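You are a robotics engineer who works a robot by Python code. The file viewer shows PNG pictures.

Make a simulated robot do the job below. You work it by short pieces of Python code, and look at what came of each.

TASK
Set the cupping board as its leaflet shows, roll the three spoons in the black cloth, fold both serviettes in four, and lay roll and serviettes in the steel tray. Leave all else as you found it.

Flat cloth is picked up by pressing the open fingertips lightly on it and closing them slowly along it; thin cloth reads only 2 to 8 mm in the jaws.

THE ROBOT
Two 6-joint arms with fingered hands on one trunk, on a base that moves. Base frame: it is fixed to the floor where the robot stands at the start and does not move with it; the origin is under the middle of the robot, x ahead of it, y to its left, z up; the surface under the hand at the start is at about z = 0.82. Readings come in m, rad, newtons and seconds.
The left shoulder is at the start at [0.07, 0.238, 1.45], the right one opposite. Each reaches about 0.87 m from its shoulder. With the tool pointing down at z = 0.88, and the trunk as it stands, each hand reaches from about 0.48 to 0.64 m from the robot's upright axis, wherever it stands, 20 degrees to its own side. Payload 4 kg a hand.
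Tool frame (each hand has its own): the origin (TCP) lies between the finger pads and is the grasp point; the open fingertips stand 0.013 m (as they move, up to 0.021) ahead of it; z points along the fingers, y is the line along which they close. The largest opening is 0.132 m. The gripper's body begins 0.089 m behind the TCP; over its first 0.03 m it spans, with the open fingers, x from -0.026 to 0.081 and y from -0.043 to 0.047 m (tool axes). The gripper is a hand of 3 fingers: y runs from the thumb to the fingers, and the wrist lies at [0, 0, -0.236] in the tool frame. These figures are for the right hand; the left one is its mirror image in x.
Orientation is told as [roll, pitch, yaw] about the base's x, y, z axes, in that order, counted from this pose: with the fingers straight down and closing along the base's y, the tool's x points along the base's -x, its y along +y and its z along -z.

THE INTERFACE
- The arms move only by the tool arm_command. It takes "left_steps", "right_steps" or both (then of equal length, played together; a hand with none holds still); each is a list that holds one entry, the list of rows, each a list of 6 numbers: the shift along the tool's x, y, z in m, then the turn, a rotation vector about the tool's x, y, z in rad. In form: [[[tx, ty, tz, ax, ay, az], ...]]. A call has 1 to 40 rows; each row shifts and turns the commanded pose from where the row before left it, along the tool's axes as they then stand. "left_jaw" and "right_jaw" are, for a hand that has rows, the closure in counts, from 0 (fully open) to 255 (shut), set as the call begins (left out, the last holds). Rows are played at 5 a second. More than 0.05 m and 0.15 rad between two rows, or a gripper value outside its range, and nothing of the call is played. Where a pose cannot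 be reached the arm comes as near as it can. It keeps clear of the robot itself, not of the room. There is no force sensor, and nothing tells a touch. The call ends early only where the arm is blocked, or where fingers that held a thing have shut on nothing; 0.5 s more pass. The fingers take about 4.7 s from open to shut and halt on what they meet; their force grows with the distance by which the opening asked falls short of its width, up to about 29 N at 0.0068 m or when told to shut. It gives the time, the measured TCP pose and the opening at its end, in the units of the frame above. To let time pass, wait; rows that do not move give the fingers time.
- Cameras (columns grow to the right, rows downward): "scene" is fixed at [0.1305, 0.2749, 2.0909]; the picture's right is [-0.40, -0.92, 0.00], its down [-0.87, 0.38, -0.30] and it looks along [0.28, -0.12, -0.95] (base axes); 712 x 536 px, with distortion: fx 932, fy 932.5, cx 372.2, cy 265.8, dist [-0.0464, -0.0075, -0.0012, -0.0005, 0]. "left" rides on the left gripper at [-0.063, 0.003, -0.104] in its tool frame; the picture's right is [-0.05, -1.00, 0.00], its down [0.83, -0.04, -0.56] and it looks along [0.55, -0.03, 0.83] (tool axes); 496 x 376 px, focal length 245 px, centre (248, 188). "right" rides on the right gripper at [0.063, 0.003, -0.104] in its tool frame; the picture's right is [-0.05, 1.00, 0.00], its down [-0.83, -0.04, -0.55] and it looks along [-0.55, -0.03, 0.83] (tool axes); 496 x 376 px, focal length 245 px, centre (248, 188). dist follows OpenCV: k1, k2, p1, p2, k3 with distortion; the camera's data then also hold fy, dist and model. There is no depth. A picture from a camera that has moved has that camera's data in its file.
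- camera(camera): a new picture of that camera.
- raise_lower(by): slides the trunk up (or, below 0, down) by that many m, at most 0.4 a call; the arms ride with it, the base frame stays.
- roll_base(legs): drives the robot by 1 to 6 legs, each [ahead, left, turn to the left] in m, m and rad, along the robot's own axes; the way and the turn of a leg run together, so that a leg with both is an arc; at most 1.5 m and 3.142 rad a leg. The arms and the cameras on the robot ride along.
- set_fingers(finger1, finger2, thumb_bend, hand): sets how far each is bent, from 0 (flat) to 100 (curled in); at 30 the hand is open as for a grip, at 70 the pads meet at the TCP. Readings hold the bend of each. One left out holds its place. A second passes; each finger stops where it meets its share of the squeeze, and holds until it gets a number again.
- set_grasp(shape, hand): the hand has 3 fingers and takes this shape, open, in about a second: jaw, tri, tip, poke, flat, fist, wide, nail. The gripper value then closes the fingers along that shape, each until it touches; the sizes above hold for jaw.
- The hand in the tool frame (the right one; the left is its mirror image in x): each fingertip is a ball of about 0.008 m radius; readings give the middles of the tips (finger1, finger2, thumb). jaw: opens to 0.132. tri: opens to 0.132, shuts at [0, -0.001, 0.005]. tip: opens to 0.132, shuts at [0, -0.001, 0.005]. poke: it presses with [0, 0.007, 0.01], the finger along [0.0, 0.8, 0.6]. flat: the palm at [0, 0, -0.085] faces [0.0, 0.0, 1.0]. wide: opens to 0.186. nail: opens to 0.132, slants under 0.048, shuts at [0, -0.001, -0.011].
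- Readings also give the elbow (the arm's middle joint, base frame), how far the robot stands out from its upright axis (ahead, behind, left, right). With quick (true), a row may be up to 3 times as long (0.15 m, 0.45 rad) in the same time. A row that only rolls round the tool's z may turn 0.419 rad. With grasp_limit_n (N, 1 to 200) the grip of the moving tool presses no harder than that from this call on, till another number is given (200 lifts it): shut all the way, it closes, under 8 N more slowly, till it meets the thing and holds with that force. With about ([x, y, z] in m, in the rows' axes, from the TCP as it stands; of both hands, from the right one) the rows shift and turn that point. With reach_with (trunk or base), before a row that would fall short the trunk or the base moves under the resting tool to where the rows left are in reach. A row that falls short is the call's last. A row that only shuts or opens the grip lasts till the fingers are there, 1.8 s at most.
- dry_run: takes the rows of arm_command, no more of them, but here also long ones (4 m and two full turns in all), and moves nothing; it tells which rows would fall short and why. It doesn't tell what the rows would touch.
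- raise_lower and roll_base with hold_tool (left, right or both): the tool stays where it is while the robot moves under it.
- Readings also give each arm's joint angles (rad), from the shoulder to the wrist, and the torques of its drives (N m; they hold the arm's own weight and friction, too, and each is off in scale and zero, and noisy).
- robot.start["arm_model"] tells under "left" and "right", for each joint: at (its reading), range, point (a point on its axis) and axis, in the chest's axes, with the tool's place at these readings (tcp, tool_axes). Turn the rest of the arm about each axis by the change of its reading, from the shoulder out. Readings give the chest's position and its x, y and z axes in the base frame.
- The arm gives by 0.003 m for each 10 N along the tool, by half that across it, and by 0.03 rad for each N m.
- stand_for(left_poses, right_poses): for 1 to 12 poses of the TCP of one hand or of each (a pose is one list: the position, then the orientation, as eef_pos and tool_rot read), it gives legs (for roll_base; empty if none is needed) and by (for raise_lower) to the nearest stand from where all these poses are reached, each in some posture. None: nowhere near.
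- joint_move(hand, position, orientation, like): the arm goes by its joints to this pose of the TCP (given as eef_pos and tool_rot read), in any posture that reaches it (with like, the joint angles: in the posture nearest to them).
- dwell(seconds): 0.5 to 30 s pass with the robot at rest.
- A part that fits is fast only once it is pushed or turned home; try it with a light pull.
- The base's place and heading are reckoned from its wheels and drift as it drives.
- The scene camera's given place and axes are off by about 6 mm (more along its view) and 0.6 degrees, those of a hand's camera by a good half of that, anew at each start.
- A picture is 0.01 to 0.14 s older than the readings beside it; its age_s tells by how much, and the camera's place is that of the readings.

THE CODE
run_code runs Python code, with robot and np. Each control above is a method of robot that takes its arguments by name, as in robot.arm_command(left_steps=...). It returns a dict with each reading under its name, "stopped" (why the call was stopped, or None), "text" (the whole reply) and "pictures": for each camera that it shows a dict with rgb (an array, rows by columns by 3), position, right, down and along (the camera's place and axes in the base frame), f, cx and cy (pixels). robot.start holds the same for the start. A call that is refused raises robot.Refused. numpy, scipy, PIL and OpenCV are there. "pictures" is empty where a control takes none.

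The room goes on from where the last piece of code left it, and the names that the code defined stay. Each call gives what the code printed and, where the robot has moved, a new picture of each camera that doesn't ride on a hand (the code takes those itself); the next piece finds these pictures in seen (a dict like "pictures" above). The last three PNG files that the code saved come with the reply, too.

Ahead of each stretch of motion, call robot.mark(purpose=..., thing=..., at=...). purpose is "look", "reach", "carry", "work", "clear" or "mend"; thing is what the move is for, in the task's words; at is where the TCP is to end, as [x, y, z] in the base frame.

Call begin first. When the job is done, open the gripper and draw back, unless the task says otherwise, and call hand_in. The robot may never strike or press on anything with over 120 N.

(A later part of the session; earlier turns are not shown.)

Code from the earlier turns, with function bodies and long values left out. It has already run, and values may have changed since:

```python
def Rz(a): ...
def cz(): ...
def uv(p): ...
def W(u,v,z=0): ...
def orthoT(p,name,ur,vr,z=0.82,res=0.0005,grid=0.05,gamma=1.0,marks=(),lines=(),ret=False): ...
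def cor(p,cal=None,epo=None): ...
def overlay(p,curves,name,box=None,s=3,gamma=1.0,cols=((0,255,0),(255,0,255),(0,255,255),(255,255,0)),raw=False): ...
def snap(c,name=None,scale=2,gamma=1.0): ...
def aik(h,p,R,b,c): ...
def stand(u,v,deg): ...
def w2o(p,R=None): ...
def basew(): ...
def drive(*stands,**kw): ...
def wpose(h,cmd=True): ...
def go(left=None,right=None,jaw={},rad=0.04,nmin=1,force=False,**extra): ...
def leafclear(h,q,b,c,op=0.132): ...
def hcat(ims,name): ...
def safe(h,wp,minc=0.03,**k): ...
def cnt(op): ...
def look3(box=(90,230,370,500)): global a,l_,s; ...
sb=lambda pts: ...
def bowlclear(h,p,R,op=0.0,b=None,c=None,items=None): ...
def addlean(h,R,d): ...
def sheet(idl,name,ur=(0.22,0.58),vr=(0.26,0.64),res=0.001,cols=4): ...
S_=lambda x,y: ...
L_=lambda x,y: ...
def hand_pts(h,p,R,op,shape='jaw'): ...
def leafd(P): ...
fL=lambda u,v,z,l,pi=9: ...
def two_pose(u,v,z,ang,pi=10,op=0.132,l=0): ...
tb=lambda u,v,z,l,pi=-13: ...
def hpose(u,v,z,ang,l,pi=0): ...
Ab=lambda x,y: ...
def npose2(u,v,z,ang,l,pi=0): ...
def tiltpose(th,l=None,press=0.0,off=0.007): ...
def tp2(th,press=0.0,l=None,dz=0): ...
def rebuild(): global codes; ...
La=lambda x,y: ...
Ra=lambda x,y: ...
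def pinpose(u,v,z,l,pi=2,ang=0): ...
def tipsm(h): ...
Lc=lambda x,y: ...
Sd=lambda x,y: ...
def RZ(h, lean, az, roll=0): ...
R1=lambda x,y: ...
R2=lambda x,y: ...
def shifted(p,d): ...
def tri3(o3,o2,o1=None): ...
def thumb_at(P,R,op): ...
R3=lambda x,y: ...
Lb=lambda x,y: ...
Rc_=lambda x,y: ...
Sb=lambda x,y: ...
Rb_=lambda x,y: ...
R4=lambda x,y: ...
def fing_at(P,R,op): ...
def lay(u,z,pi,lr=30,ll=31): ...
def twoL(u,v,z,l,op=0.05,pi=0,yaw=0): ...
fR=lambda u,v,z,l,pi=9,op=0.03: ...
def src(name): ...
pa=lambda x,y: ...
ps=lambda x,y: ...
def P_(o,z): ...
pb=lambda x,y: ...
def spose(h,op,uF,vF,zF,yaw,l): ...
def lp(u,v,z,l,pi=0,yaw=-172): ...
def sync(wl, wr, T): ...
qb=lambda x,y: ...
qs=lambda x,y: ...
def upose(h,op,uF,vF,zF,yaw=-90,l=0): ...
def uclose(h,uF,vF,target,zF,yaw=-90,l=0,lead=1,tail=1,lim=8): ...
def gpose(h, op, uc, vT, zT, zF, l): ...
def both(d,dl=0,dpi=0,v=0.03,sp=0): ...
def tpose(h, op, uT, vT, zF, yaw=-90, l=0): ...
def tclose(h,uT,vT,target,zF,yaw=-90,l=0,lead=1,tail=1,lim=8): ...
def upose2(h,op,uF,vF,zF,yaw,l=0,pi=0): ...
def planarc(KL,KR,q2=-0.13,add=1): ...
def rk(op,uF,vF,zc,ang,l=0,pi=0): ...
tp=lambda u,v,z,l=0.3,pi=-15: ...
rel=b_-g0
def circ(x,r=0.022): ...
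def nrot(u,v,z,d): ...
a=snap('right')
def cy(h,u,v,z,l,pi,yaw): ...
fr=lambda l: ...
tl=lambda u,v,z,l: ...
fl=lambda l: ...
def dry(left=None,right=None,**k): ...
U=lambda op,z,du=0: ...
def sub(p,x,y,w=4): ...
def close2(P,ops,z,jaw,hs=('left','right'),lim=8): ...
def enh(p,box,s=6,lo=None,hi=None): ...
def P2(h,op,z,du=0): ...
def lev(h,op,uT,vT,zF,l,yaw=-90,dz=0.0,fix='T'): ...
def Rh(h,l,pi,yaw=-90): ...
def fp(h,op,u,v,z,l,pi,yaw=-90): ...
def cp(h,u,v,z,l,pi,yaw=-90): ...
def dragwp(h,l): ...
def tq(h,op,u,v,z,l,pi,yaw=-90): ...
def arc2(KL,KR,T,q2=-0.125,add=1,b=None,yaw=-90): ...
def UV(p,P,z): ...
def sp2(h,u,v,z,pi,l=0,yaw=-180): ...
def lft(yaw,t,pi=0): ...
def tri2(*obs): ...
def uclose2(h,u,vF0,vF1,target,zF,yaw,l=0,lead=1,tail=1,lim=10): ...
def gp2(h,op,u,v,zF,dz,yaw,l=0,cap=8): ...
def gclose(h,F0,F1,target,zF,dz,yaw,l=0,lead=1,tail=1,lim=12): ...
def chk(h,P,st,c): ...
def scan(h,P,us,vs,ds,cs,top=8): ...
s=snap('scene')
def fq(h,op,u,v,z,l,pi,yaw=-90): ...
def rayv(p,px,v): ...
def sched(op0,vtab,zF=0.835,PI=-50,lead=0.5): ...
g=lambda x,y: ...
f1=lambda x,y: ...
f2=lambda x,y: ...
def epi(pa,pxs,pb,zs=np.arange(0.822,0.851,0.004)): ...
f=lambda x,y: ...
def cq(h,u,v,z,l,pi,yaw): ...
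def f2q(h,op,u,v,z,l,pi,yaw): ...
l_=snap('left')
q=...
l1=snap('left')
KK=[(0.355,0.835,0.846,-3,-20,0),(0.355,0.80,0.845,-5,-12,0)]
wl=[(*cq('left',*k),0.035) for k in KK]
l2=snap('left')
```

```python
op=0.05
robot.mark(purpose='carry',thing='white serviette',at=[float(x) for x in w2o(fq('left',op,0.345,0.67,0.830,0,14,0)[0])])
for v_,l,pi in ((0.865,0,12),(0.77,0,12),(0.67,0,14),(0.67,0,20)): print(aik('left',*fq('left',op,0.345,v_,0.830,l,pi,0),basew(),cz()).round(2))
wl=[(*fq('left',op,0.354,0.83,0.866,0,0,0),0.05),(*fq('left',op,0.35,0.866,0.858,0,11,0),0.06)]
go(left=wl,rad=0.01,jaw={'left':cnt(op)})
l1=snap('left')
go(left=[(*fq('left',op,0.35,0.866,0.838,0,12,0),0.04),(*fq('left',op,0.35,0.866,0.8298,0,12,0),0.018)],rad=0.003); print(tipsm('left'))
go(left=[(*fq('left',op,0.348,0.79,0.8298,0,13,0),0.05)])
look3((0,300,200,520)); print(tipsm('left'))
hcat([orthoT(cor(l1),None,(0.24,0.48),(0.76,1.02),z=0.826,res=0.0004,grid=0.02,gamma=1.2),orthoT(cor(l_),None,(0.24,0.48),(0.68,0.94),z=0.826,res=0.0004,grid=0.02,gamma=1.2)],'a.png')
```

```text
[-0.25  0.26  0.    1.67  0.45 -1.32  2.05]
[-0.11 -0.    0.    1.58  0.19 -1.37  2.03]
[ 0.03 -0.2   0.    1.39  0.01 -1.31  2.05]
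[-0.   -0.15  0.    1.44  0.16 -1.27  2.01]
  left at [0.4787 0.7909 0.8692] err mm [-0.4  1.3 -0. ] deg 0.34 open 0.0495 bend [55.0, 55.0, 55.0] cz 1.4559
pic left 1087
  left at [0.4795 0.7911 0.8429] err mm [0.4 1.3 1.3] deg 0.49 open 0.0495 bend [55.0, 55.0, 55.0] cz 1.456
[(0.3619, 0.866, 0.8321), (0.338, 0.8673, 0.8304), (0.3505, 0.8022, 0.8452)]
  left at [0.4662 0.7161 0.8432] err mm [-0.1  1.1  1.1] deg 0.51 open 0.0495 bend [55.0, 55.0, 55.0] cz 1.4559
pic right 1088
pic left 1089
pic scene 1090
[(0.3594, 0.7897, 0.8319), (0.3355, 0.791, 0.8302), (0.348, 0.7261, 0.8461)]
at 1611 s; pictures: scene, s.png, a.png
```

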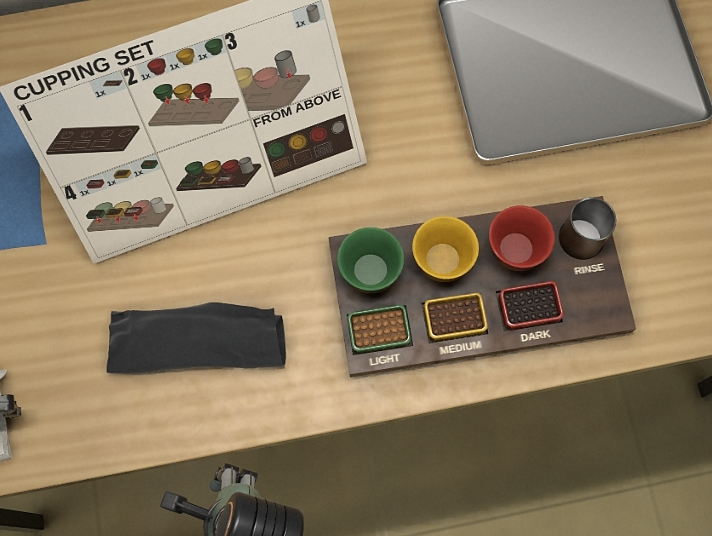

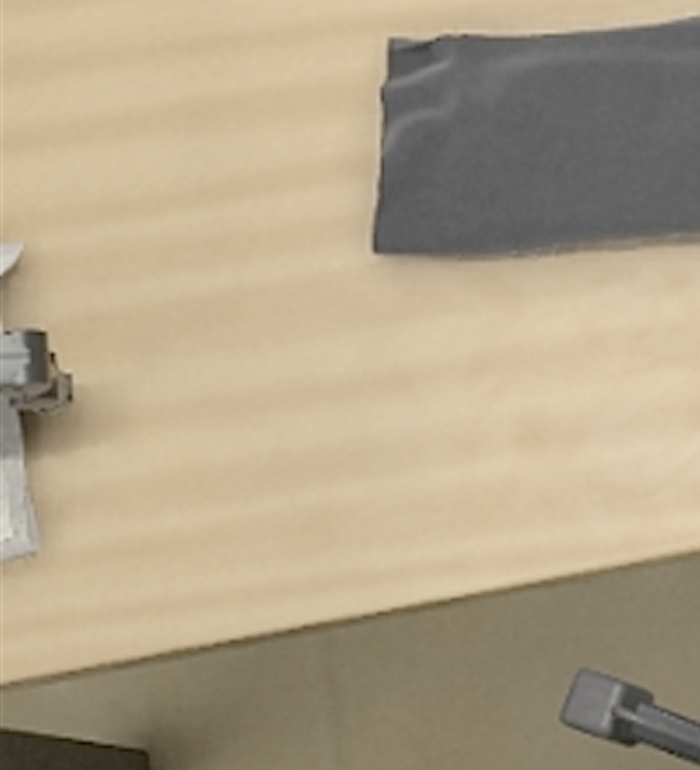

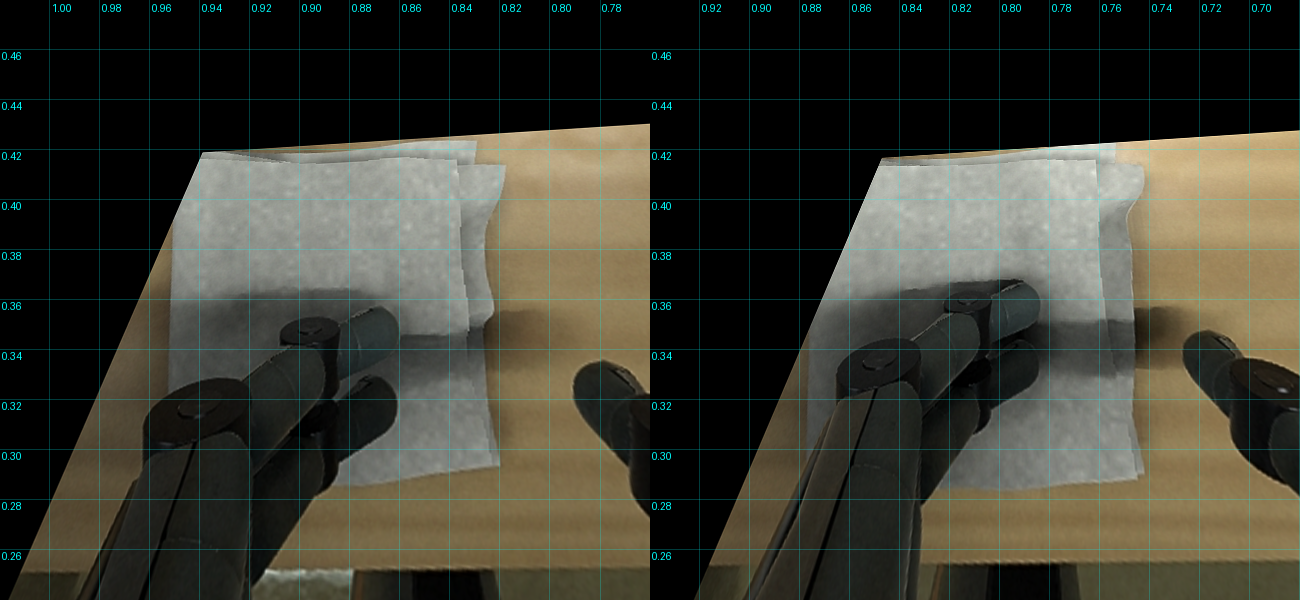

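```python
wl=[(*fq('left',op,0.346,0.72,0.8298,0,16,0),0.06),(*fq('left',op,0.344,0.668,0.8298,0,22,0),0.05)]
safe('left',wl,0.03,op=op); go(left=wl)
robot.mark(purpose='clear',thing='white serviette',at=[float(x) for x in w2o(W(0.36,0.70,0.91))])
wl=[(*fq('left',op,0.344,0.670,0.85,0,24,0),0.05),(*fq('left',op,0.37,0.74,0.91,8,22,-35),0.12)]
safe('left',wl,0.03,op=op,rad=0.015); go(left=wl,rad=0.015)
look3((0,300,200,520)); print(tipsm('left'))
orthoT(cor(s),'s.png',(0.24,0.50),(0.54,0.78),z=0.826,res=0.0003,grid=0.02,gamma=1.0)
```

```text
left rows 12 margin 0.03 leaflet (0.168, 'cam', [0.344, 0.639])
  left at [0.4453 0.5989 0.8477] err mm [0.1 1.7 0.9] deg 0.44 open 0.0495 bend [55.0, 55.0, 55.0] cz 1.456
left rows 8 margin 0.04 leaflet (0.172, 'cam', [0.344, 0.64])
  left at [0.4644 0.6736 0.926 ] err mm [-0.8  0.9 -1. ] deg 0.27 open 0.0499 bend [55.0, 55.0, 55.0] cz 1.4559
pic right 1091
pic left 1092
pic scene 1093
[(0.3799, 0.7345, 0.9098), (0.3588, 0.7471, 0.9067), (0.3339, 0.6902, 0.9343)]
at 1616 s; pictures: scene, a.png, s.png
```

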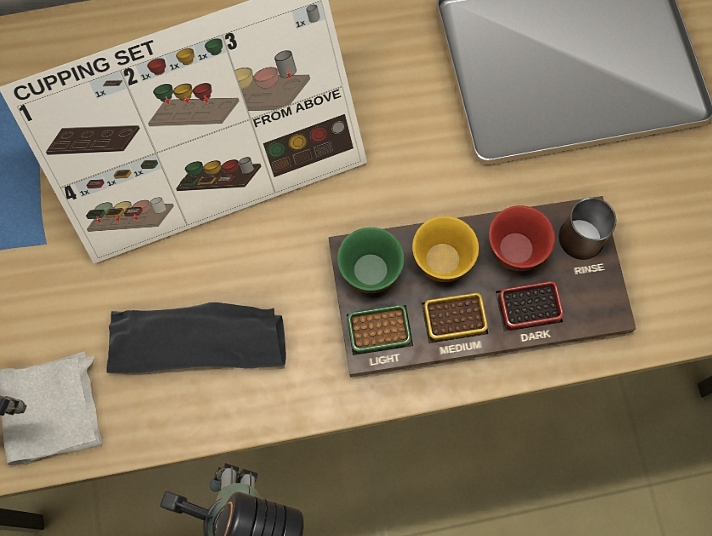

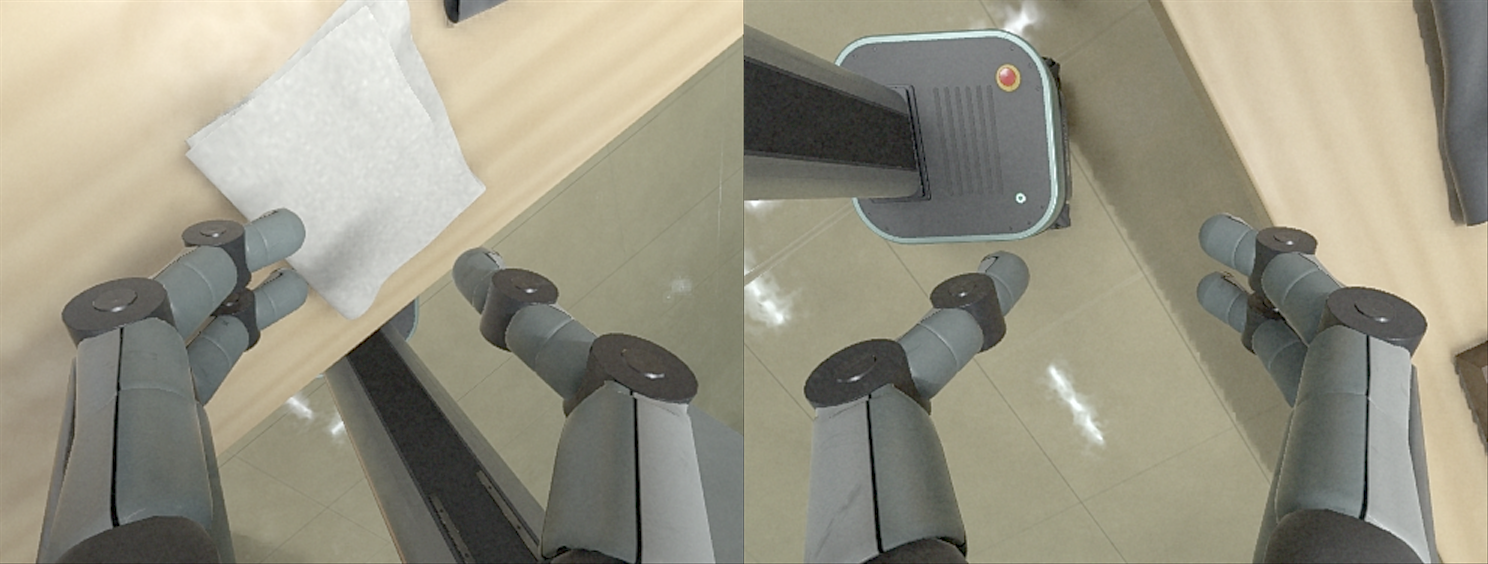

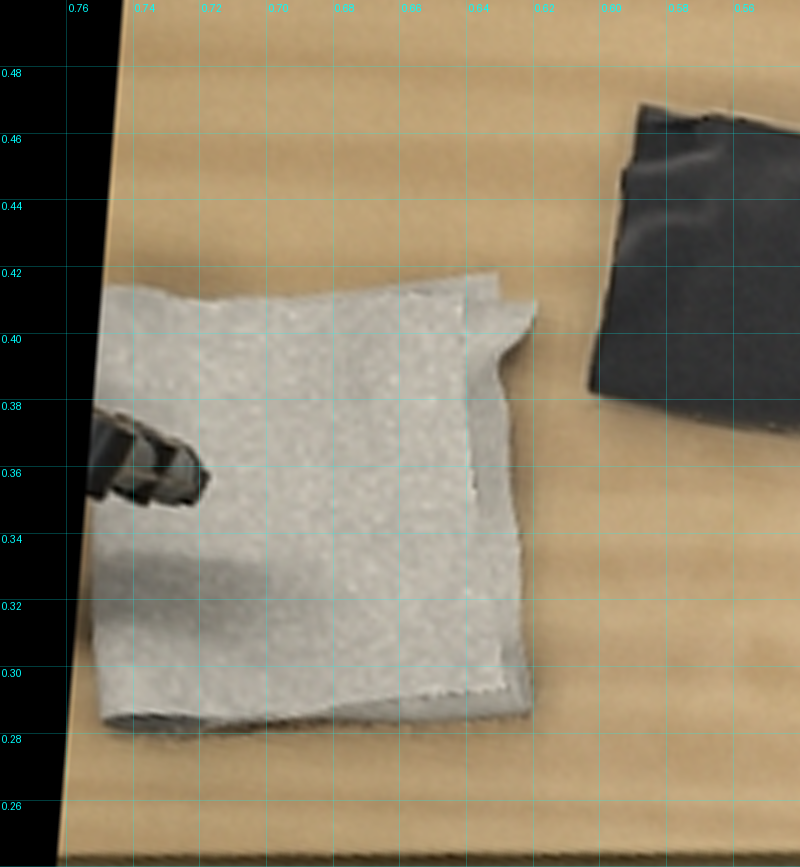

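```python
src('leafclear'); src('lift')
for st,c in [((0.035,0.765,0),1.456),((0.035,0.765,0),1.43),((0.04,0.75,0),1.44),((0.04,0.80,-5),1.44),((0.04,0.80,-7),1.44),((0.04,0.82,-9),1.44)]:
    b=np.array(stand(*st))
    P=[gp2('left',0.032,0.609,0.912,0.8288,-0.002,-92),gp2('left',0.0,0.609,0.912,0.8288,-0.002,-92)]
    print('L',st,c,[None if aik('left',*p,b,c) is None else aik('left',*p,b,c).round(2).tolist() for p in P])
for st,c in [((0.04,0.85,0),1.456),((0.04,0.85,0),1.43),((0.04,0.80,5),1.44),((0.04,0.80,7),1.44),((0.04,0.82,5),1.44),((0.04,0.78,9),1.44)]:
    b=np.array(stand(*st))
    P=[gp2('right',0.032,0.624,0.695,0.8288,-0.002,-88),gp2('right',0.0,0.624,0.695,0.8288,-0.002,-88)]
    Q=[aik('right',*p,b,c) for p in P]
    print('R',st,c,[None if q is None else (q.round(2).tolist(),leafclear('right',q,b,c,0.032)) for q in Q],[round(leafd(hand_pts('right',*p,o))-0.011,3) for p,o in zip(P,(0.032,0))])
```

```text
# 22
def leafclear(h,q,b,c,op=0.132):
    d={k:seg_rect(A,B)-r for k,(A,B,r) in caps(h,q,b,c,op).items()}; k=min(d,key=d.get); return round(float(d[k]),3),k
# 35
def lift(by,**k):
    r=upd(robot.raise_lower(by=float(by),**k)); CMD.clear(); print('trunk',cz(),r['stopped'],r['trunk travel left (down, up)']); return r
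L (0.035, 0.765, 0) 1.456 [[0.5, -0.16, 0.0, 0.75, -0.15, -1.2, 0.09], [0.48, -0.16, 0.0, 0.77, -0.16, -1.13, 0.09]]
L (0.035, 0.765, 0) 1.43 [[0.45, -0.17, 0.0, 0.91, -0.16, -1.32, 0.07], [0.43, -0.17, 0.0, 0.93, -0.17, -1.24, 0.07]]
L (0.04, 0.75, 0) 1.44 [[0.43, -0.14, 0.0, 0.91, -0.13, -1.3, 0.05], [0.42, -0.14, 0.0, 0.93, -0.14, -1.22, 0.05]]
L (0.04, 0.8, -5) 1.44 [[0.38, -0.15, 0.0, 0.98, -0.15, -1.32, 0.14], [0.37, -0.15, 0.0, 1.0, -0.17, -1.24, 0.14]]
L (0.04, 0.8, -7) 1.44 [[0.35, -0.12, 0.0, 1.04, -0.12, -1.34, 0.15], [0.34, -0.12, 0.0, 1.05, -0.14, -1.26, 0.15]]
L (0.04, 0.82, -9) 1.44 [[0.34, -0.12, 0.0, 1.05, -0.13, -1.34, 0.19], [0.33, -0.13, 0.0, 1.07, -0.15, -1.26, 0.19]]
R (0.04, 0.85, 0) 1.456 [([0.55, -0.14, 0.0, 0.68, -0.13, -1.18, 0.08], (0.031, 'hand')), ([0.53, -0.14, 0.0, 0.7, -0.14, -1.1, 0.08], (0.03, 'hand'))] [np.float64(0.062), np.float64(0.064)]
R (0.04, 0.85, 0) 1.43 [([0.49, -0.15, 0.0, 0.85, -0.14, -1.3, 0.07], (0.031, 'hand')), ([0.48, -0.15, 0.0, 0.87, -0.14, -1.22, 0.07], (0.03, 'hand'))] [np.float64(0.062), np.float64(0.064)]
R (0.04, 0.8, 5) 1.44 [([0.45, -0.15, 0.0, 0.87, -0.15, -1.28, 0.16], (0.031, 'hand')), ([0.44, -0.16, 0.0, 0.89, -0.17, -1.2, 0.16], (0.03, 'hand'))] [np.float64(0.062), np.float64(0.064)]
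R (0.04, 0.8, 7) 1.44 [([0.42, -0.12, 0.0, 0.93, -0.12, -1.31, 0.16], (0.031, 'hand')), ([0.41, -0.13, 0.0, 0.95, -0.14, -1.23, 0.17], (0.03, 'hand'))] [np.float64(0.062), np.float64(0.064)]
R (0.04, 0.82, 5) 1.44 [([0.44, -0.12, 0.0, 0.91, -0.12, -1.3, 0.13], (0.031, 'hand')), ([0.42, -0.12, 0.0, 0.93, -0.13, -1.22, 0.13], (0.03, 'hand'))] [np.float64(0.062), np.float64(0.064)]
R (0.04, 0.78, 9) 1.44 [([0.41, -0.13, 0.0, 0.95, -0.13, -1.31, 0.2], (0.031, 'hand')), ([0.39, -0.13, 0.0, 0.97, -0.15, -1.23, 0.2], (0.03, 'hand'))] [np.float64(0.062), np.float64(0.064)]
at 1616 s; pictures: none, as the robot has not moved
```

```python
robot.mark(purpose='reach',thing='blue serviette (near left corner)',at=[float(x) for x in w2o(gp2('left',0.032,0.609,0.912,0.8288,-0.002,-92)[0])])
drive(stand(0.035,0.795,-6))
print(uv(wpose('left')[0]),uv(wpose('right')[0]))
op=0.032
wl=[(*cq('left',0.55,0.925,0.90,6,0,-75),0.12),(*gp2('left',op,0.605,0.912,0.858,-0.002,-92),0.08)]
safe('left',wl,0.03,op=op,rad=0.02); go(left=wl,rad=0.02,jaw={'left':cnt(op)})
look3((0,100,280,420)); print(tipsm('left'))
hcat([orthoT(cor(l_),None,(0.52,0.70),(0.82,0.98),z=0.8205,res=0.00025,grid=0.01,gamma=0.9),orthoT(cor(a),None,(0.30,0.66),(0.48,0.80),z=0.8205,res=0.0005,grid=0.02,gamma=0.9)],'s.png')
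```

```text
legs [[0.117 0.076 0.387]] stopped stopped in leg 1: the robot was blocked (the scanner: something stands in the base's way); the commanded pose is now the measured one now [0.0154 0.7874] deg -9.3 ep 47 t 1622.1
[0.4577 0.8915] [0.352  0.5888]
left rows 14 margin 0.13 leaflet (0.211, 'cam', [0.581, 0.913])
  left at [0.7188 0.8332 0.8615] err mm [ 0.1 -0.9 -0.1] deg 0.12 open 0.0312 bend [60.0, 60.0, 60.0] cz 1.4559
pic right 1094
pic left 1095
pic scene 1096
[(0.6058, 0.8993, 0.8567), (0.6055, 0.9231, 0.8581), (0.5566, 0.9132, 0.8562)]
at 1625 s; pictures: scene, a.png, s.png
```

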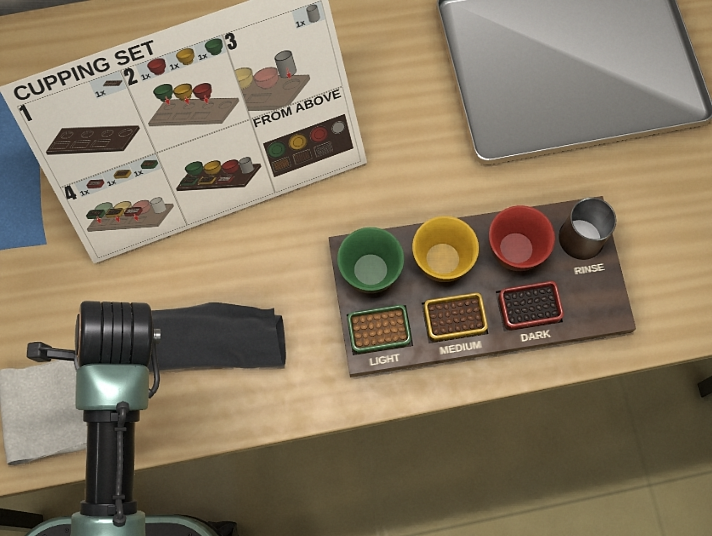

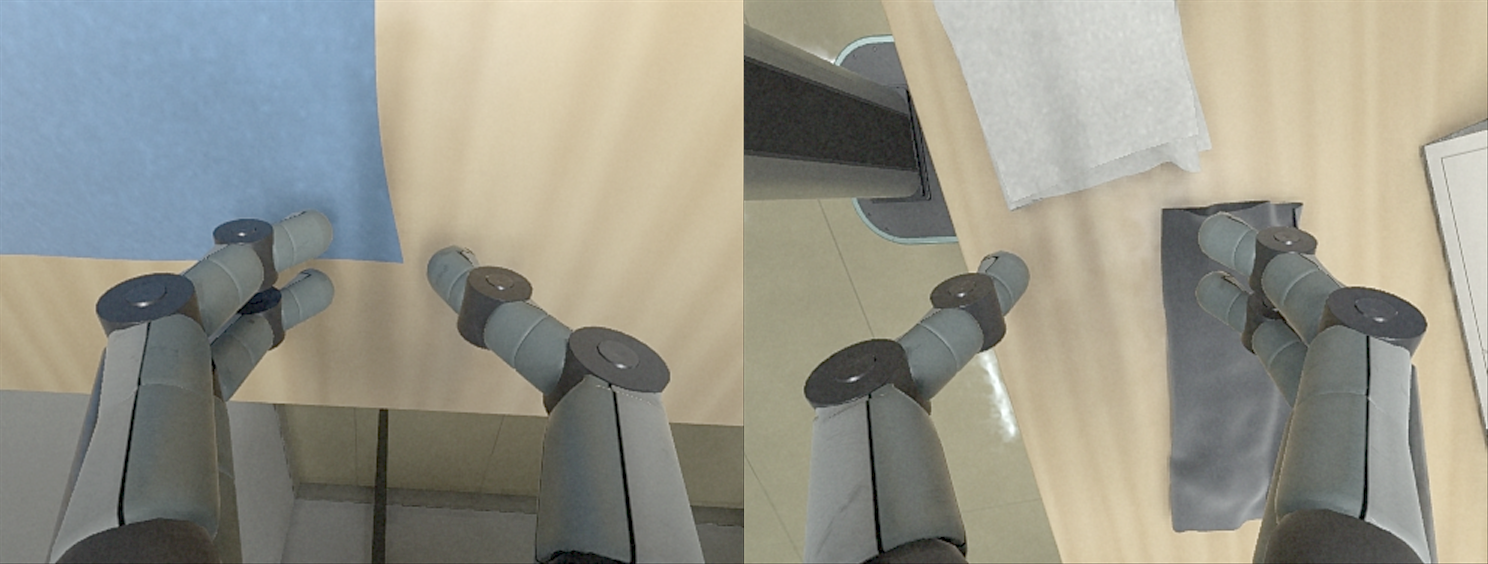

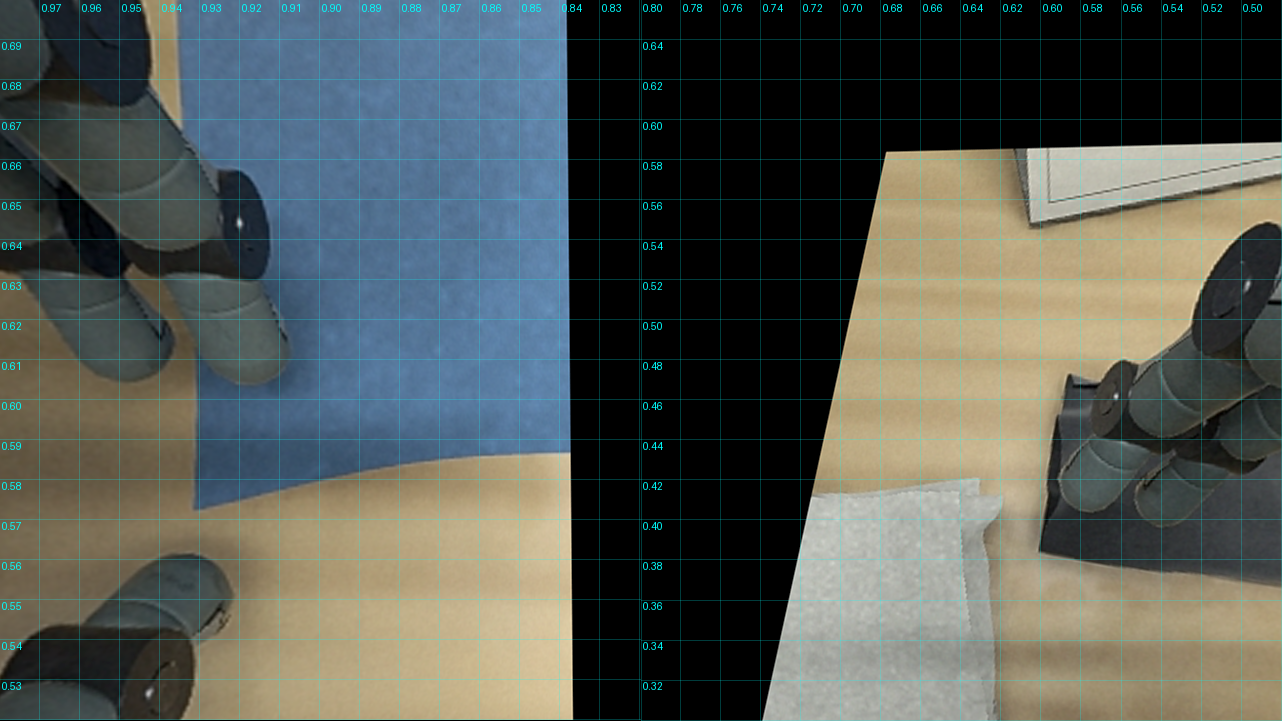

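```python
F=(0.612,0.911); LL=2
wl=[(*gp2('left',op,*F,0.836,-0.001,-95,LL),0.05),(*gp2('left',op,*F,0.8281,-0.001,-95,LL),0.02)]
safe('left',wl,0.03,op=op,rad=0.003); go(left=wl,rad=0.003,grasp_limit_n=12)
l1=snap('left'); print(tipsm('left'))
robot.mark(purpose='work',thing='blue serviette (near left corner)',at=[float(x) for x in w2o(W(0.595,0.911,0.833))])
gclose('left',F,(0.602,0.911),0.0,0.8283,-0.001,-95,LL,tail=3,lim=12)
l2=snap('left'); print(tipsm('left'))
hcat([overlay(k,[],None,box=(100,20,400,300),s=2.6,gamma=0.8) for k in (l1,l2)],'a.png')
```

```text
left rows 5 margin 0.14 leaflet (0.212, 'cam', [0.583, 0.913])
  left at [0.726  0.8336 0.8357] err mm [0.2 0.1 3.5] deg 0.17 open 0.0321 bend [60.0, 60.0, 60.0] cz 1.4561
pic left 1097
[(0.6111, 0.8993, 0.8323), (0.613, 0.9232, 0.8315), (0.5637, 0.9157, 0.8309)]
  left at [0.7305 0.8313 0.8365] err mm [-0.7  0.   4.1] deg 0.07 open 0.0 bend [72.0, 72.0, 70.0] cz 1.456
pic left 1098
[(0.5945, 0.8994, 0.8311), (0.5956, 0.924, 0.8303), (0.5851, 0.9123, 0.8303)]
at 1629 s; pictures: scene, a.png
```

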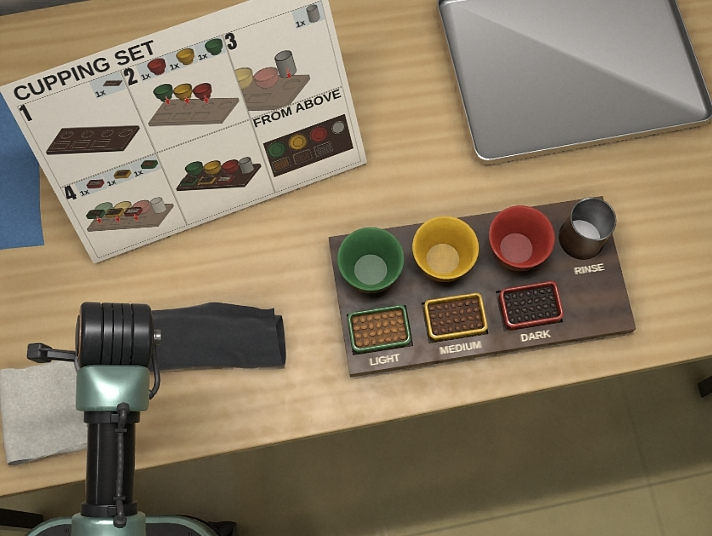

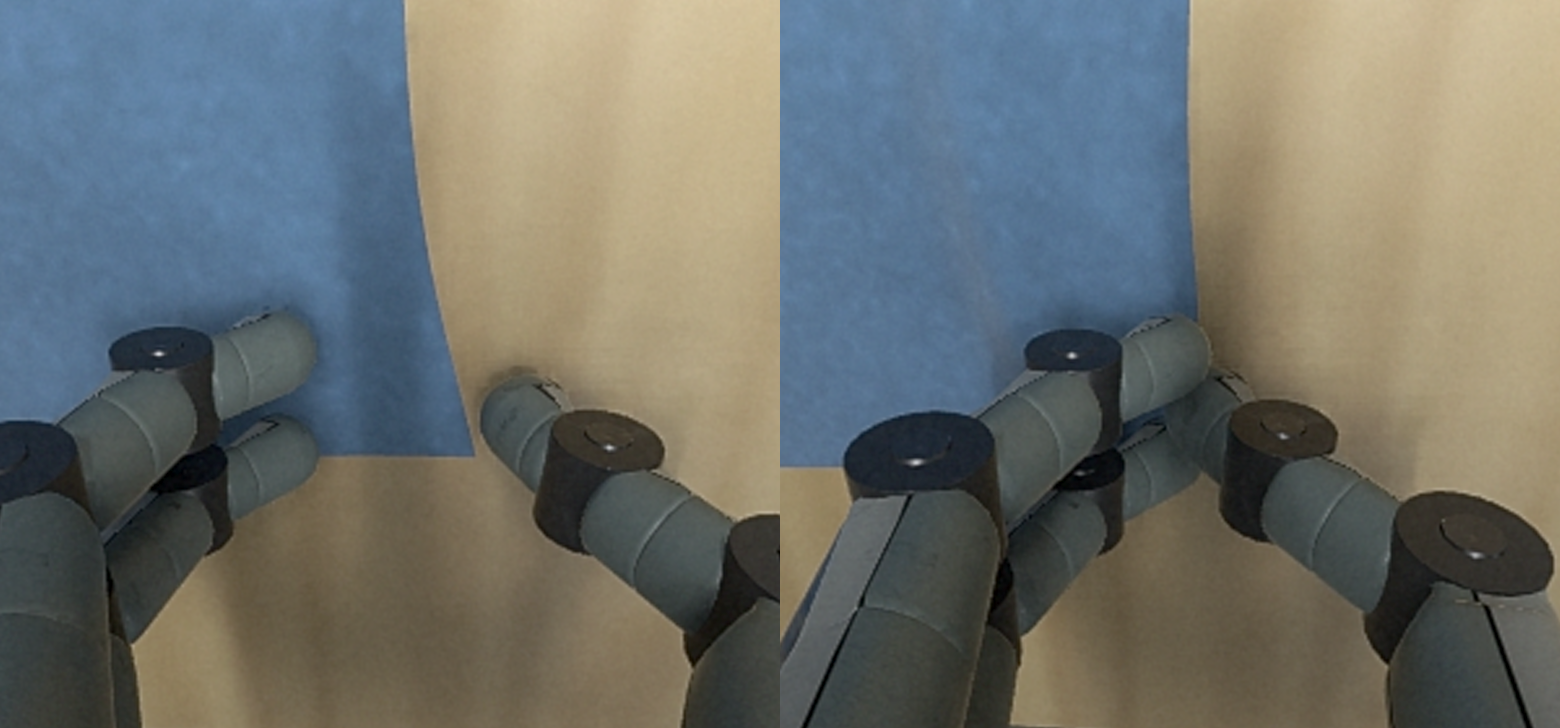

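```python
robot.mark(purpose='mend',thing='blue serviette (near left corner)',at=[float(x) for x in w2o(W(0.61,0.911,0.833))])
op=0.034
wl=[(*gp2('left',0.0,0.604,0.911,0.840,0.0,-95,LL),0.03),(*gp2('left',op,0.627,0.911,0.840,0.0008,-95,LL),0.012)]
safe('left',wl,0.03,op=op,rad=0.003); go(left=wl,rad=0.003,jaw={'left':cnt(op)},nmin=8)
l1=snap('left'); print(tipsm('left'))
orthoT(cor(l1),'s.png',(0.52,0.70),(0.82,0.98),z=0.8205,res=0.00025,grid=0.01,gamma=0.9)
```

```text
left rows 5 margin 0.15 leaflet (0.212, 'cam', [0.598, 0.912])
  left at [0.7404 0.8305 0.8452] err mm [ 0.5 -1.   0.2] deg 0.23 open 0.0337 bend [60.0, 59.0, 60.0] cz 1.4559
pic left 1099
[(0.6263, 0.8981, 0.8412), (0.6298, 0.9219, 0.839), (0.5766, 0.9142, 0.8412)]
at 1631 s; pictures: scene, s.png
```

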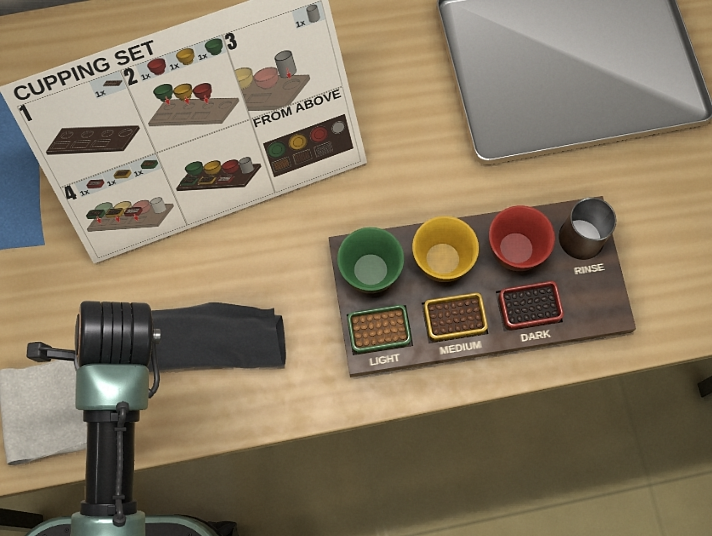

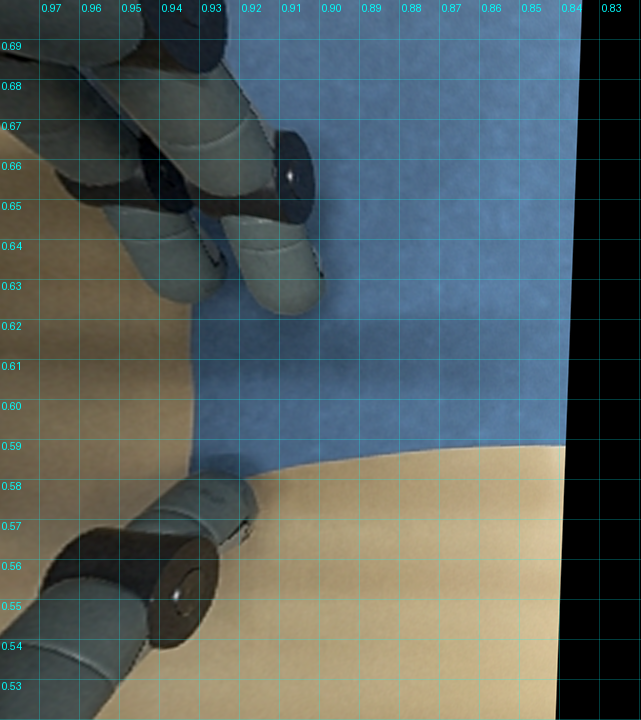

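```python
F=(0.619,0.911); LL=1.5
wl=[(*gp2('left',op,*F,0.836,0.0008,-95,LL),0.03),(*gp2('left',op,*F,0.8276,0.0008,-95,LL),0.02)]
go(left=wl,rad=0.003,grasp_limit_n=12)
l1=snap('left'); print(tipsm('left'))
robot.mark(purpose='work',thing='blue serviette (near left corner)',at=[float(x) for x in w2o(W(0.60,0.911,0.833))])
gclose('left',F,(0.611,0.911),0.017,0.8278,0.0008,-95,LL,tail=1,lim=12)
l2=snap('left'); print(tipsm('left'))
hcat([overlay(k,[],None,box=(100,20,400,300),s=2.6,gamma=0.8) for k in (l1,l2)],'a.png')
```

```text
left at [0.7334 0.8321 0.835 ] err mm [ 1.5 -0.5  2.4] deg 0.36 open 0.0341 bend [60.0, 60.0, 60.0] cz 1.456
pic left 1100
[(0.6192, 0.8987, 0.8311), (0.6208, 0.9228, 0.8294), (0.5695, 0.9148, 0.8309)]
  left at [0.7325 0.8311 0.8333] err mm [ 0.2 -0.7  0.5] deg 0.28 open 0.0108 bend [70.0, 70.0, 68.0] cz 1.4559
pic left 1101
[(0.6028, 0.8993, 0.8304), (0.6053, 0.9223, 0.8304), (0.5845, 0.9126, 0.831)]
at 1634 s; pictures: scene, a.png
```

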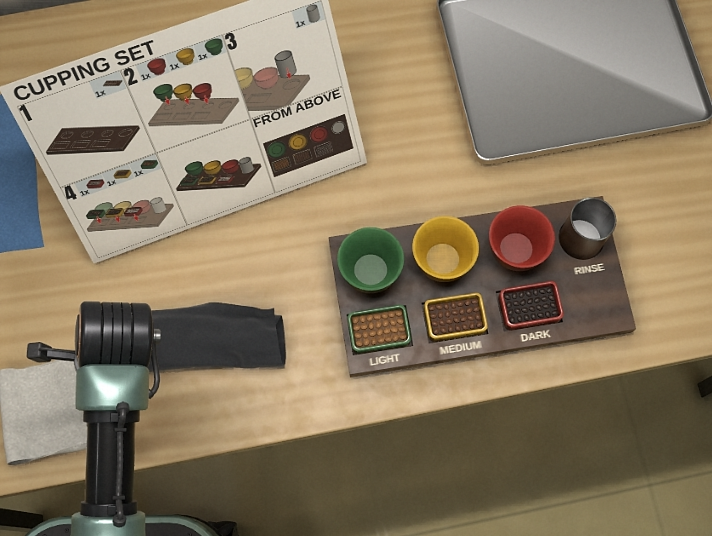

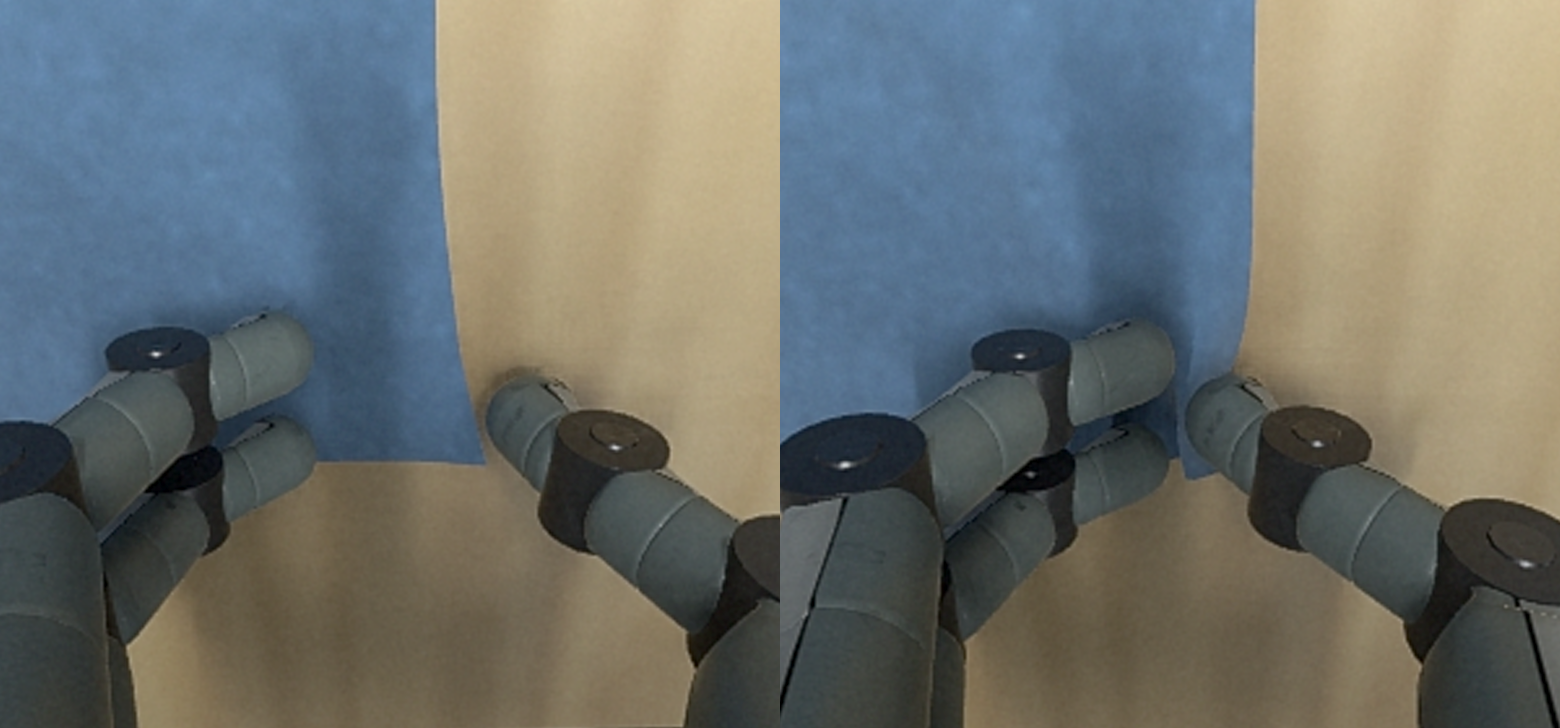

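```python
gclose('left',(0.609,0.911),(0.605,0.911),0.0,0.8280,0.0008,-95,LL,tail=2,lim=14)
l1=snap('left'); print(tipsm('left'))
p,R=wpose('left'); c=p+0.0046*R[:,2]; print(uv(c),c[2])
stR=stand(0.03,0.75,11)
for c_ in (1.456,1.42,1.39):
    b=np.array(stR)
    P=[gp2('right',0.034,0.624,0.697,0.828,0.0008,-88),gp2('right',0.0,0.615,0.697,0.828,0.0008,-88)]
    print(c_,[None if aik('right',*p,b,c_) is None else aik('right',*p,b,c_).round(2).tolist() for p in P],[(l,None if aik('left',*cq('left',0.59,0.915,0.85,l,-12,-95),b,c_) is None else aik('left',*cq('left',0.59,0.915,0.85,l,-12,-95),b,c_).round(2).tolist()) for l in (20,26,32)])
go(left=[(*cq('left',0.595,0.912,0.848,6,-3,-95),0.03)])
l2=snap('left'); print(tipsm('left'))
hcat([overlay(k,[],None,box=(100,20,400,300),s=2.6,gamma=0.8) for k in (l1,l2)],'a.png')
```

```text
left at [0.7349 0.8304 0.833 ] err mm [ 0.3 -0.3  0. ] deg 0.28 open 0.0062 bend [71.0, 72.0, 71.0] cz 1.4559
pic left 1102
[(0.6016, 0.8992, 0.8307), (0.6035, 0.9222, 0.8302), (0.5909, 0.9115, 0.8326)]
[0.597  0.9117] 0.8283998629299901
1.456 [[0.55, -0.13, 0.0, 0.67, -0.12, -1.23, 0.27], [0.6, -0.13, 0.0, 0.59, -0.11, -1.2, 0.27]] [(20, [0.63, -0.15, 0.0, 0.54, 0.3, -1.07, -0.37]), (26, [0.77, -0.11, 0.0, 0.25, 0.5, -0.99, -0.53]), (32, None)]
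1.42 [[0.48, -0.14, 0.0, 0.9, -0.13, -1.39, 0.25], [0.52, -0.14, 0.0, 0.85, -0.12, -1.37, 0.25]] [(20, [0.54, -0.16, 0.0, 0.82, 0.26, -1.24, -0.31]), (26, [0.59, -0.12, 0.0, 0.71, 0.41, -1.24, -0.39]), (32, [0.67, -0.08, 0.0, 0.54, 0.57, -1.21, -0.5])]
1.39 [[0.45, -0.15, 0.0, 1.04, -0.14, -1.51, 0.23], [0.49, -0.15, 0.0, 0.99, -0.13, -1.49, 0.24]] [(20, [0.5, -0.17, 0.0, 0.97, 0.24, -1.36, -0.28]), (26, [0.54, -0.13, 0.0, 0.89, 0.39, -1.36, -0.34]), (32, [0.59, -0.09, 0.0, 0.77, 0.53, -1.35, -0.41])]
  left at [0.7323 0.8311 0.8526] err mm [-0.2 -0.6  0. ] deg 0.15 open 0.0059 bend [71.0, 72.0, 71.0] cz 1.4559
pic left 1103
[(0.599, 0.8993, 0.8514), (0.601, 0.9223, 0.8492), (0.5883, 0.9118, 0.8519)]
at 1637 s; pictures: scene, a.png
```

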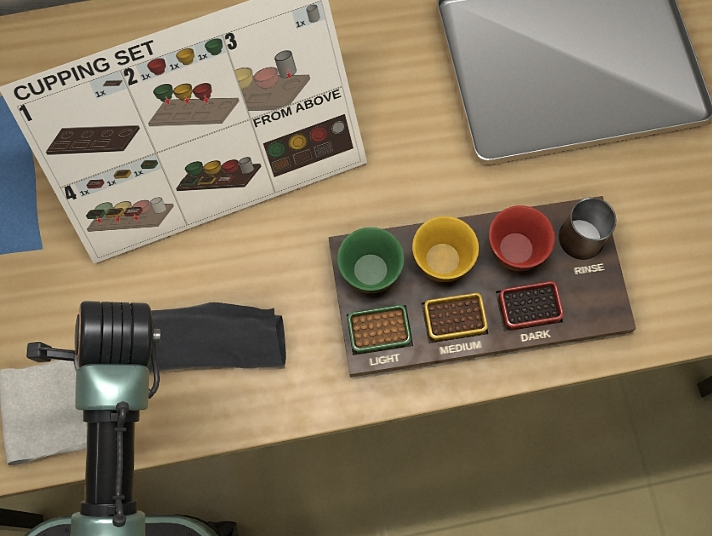

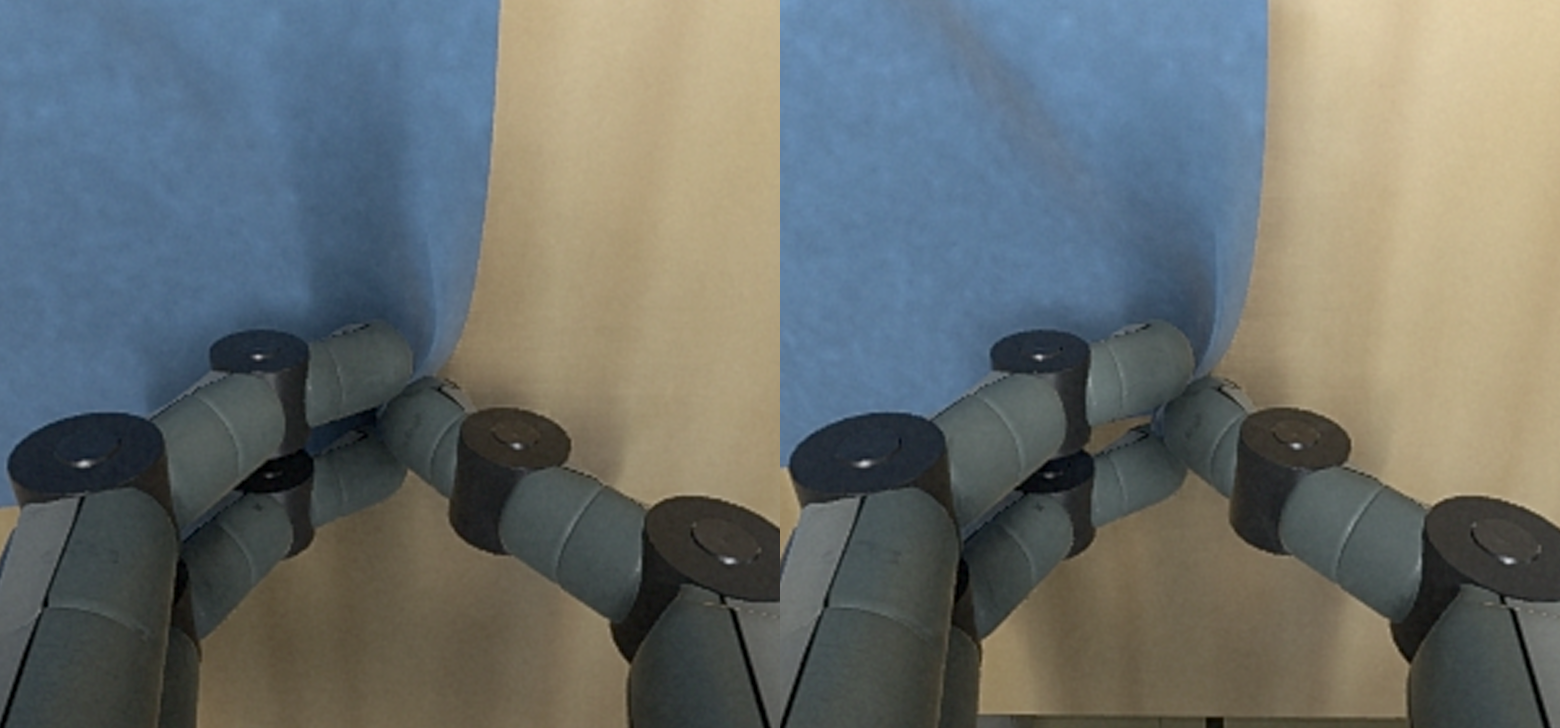

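```python
PL=cq('left',0.593,0.912,0.85,24,-22,-95)
for t in np.linspace(0,1,5):
    b=basew()*(1-t)+np.array(stR)*t; print(aik('left',*PL,b,cz()).round(2))
st=rel(*wpose('right'),basew(),cz(),np.array(stR),cz()); q=aik('right',*st,np.array(stR),cz()); print(uv(st[0]),leafclear('right',q,np.array(stR),cz(),0.06))
robot.mark(purpose='reach',thing='blue serviette (near right corner)',at=[float(x) for x in w2o(W(0.60,0.697,0.833))])
go(left=[(*PL,0.1)])
drive(stR,hold_tool='left')
look3((0,100,280,420)); print(tipsm('left'),tipsm('right'))
orthoT(cor(s),'s.png',(0.50,0.80),(0.56,0.76),z=0.8205,res=0.0003,grid=0.01,gamma=0.9)
```

```text
[ 0.19  0.15  0.    1.16  0.64 -1.02 -0.26]
[ 0.26  0.08  0.    1.08  0.59 -1.04 -0.33]
[ 0.33  0.01  0.    0.98  0.54 -1.04 -0.4 ]
[ 0.41 -0.06  0.    0.87  0.5  -1.03 -0.47]
[ 0.49 -0.12  0.    0.72  0.47 -1.   -0.53]
Traceback (most recent call last):
  File "code710", line 4, in <module>
    st=rel(*wpose('right'),basew(),cz(),np.array(stR),cz()); q=aik('right',*st,np.array(stR),cz()); print(uv(st[0]),leafclear('right',q,np.array(stR),cz(),0.06))
TypeError: 'numpy.ndarray' object is not callable
at 1637 s; pictures: none, as the robot has not moved
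```

```python
def ride(p,R,b0,b1,dz=0):
    b0=np.array(b0); b1=np.array(b1); Q=Rz(b1[2]-b0[2]); return Q@(p-np.r_[b0[:2],0])+np.r_[b1[:2],dz],Q@R
st=ride(*wpose('right'),basew(),stR); q=aik('right',*st,np.array(stR),cz()); print(uv(st[0]),leafclear('right',q,np.array(stR),cz(),0.06))
robot.mark(purpose='reach',thing='blue serviette (near right corner)',at=[float(x) for x in w2o(W(0.60,0.697,0.833))])
go(left=[(*PL,0.1)])
drive(stR,hold_tool='left')
look3((0,100,280,420)); print(tipsm('left'),tipsm('right'))
orthoT(cor(s),'s.png',(0.50,0.80),(0.56,0.76),z=0.8205,res=0.0003,grid=0.01,gamma=0.9)
```

```text
[0.4144 0.6805] (0.122, 'f1')
  left at [0.73   0.8334 0.8544] err mm [ 0.5 -0.2  0.5] deg 0.33 open 0.0022 bend [71.0, 71.0, 71.0] cz 1.4559
legs [[ 0.014 -0.038  0.354]] stopped stopped in leg 1: the robot was blocked; the commanded pose is now the measured one now [0.0171 0.7786] deg -5.4 ep 48 t 1643.0
pic right 1104
pic left 1105
pic scene 1106
[(0.5942, 0.9037, 0.857), (0.5991, 0.9252, 0.8474), (0.5864, 0.9172, 0.8499)] [(0.4027, 0.6148, 0.9403), (0.4002, 0.5915, 0.9319), (0.325, 0.6102, 0.9371)]
at 1644 s; pictures: scene, a.png, s.png
```

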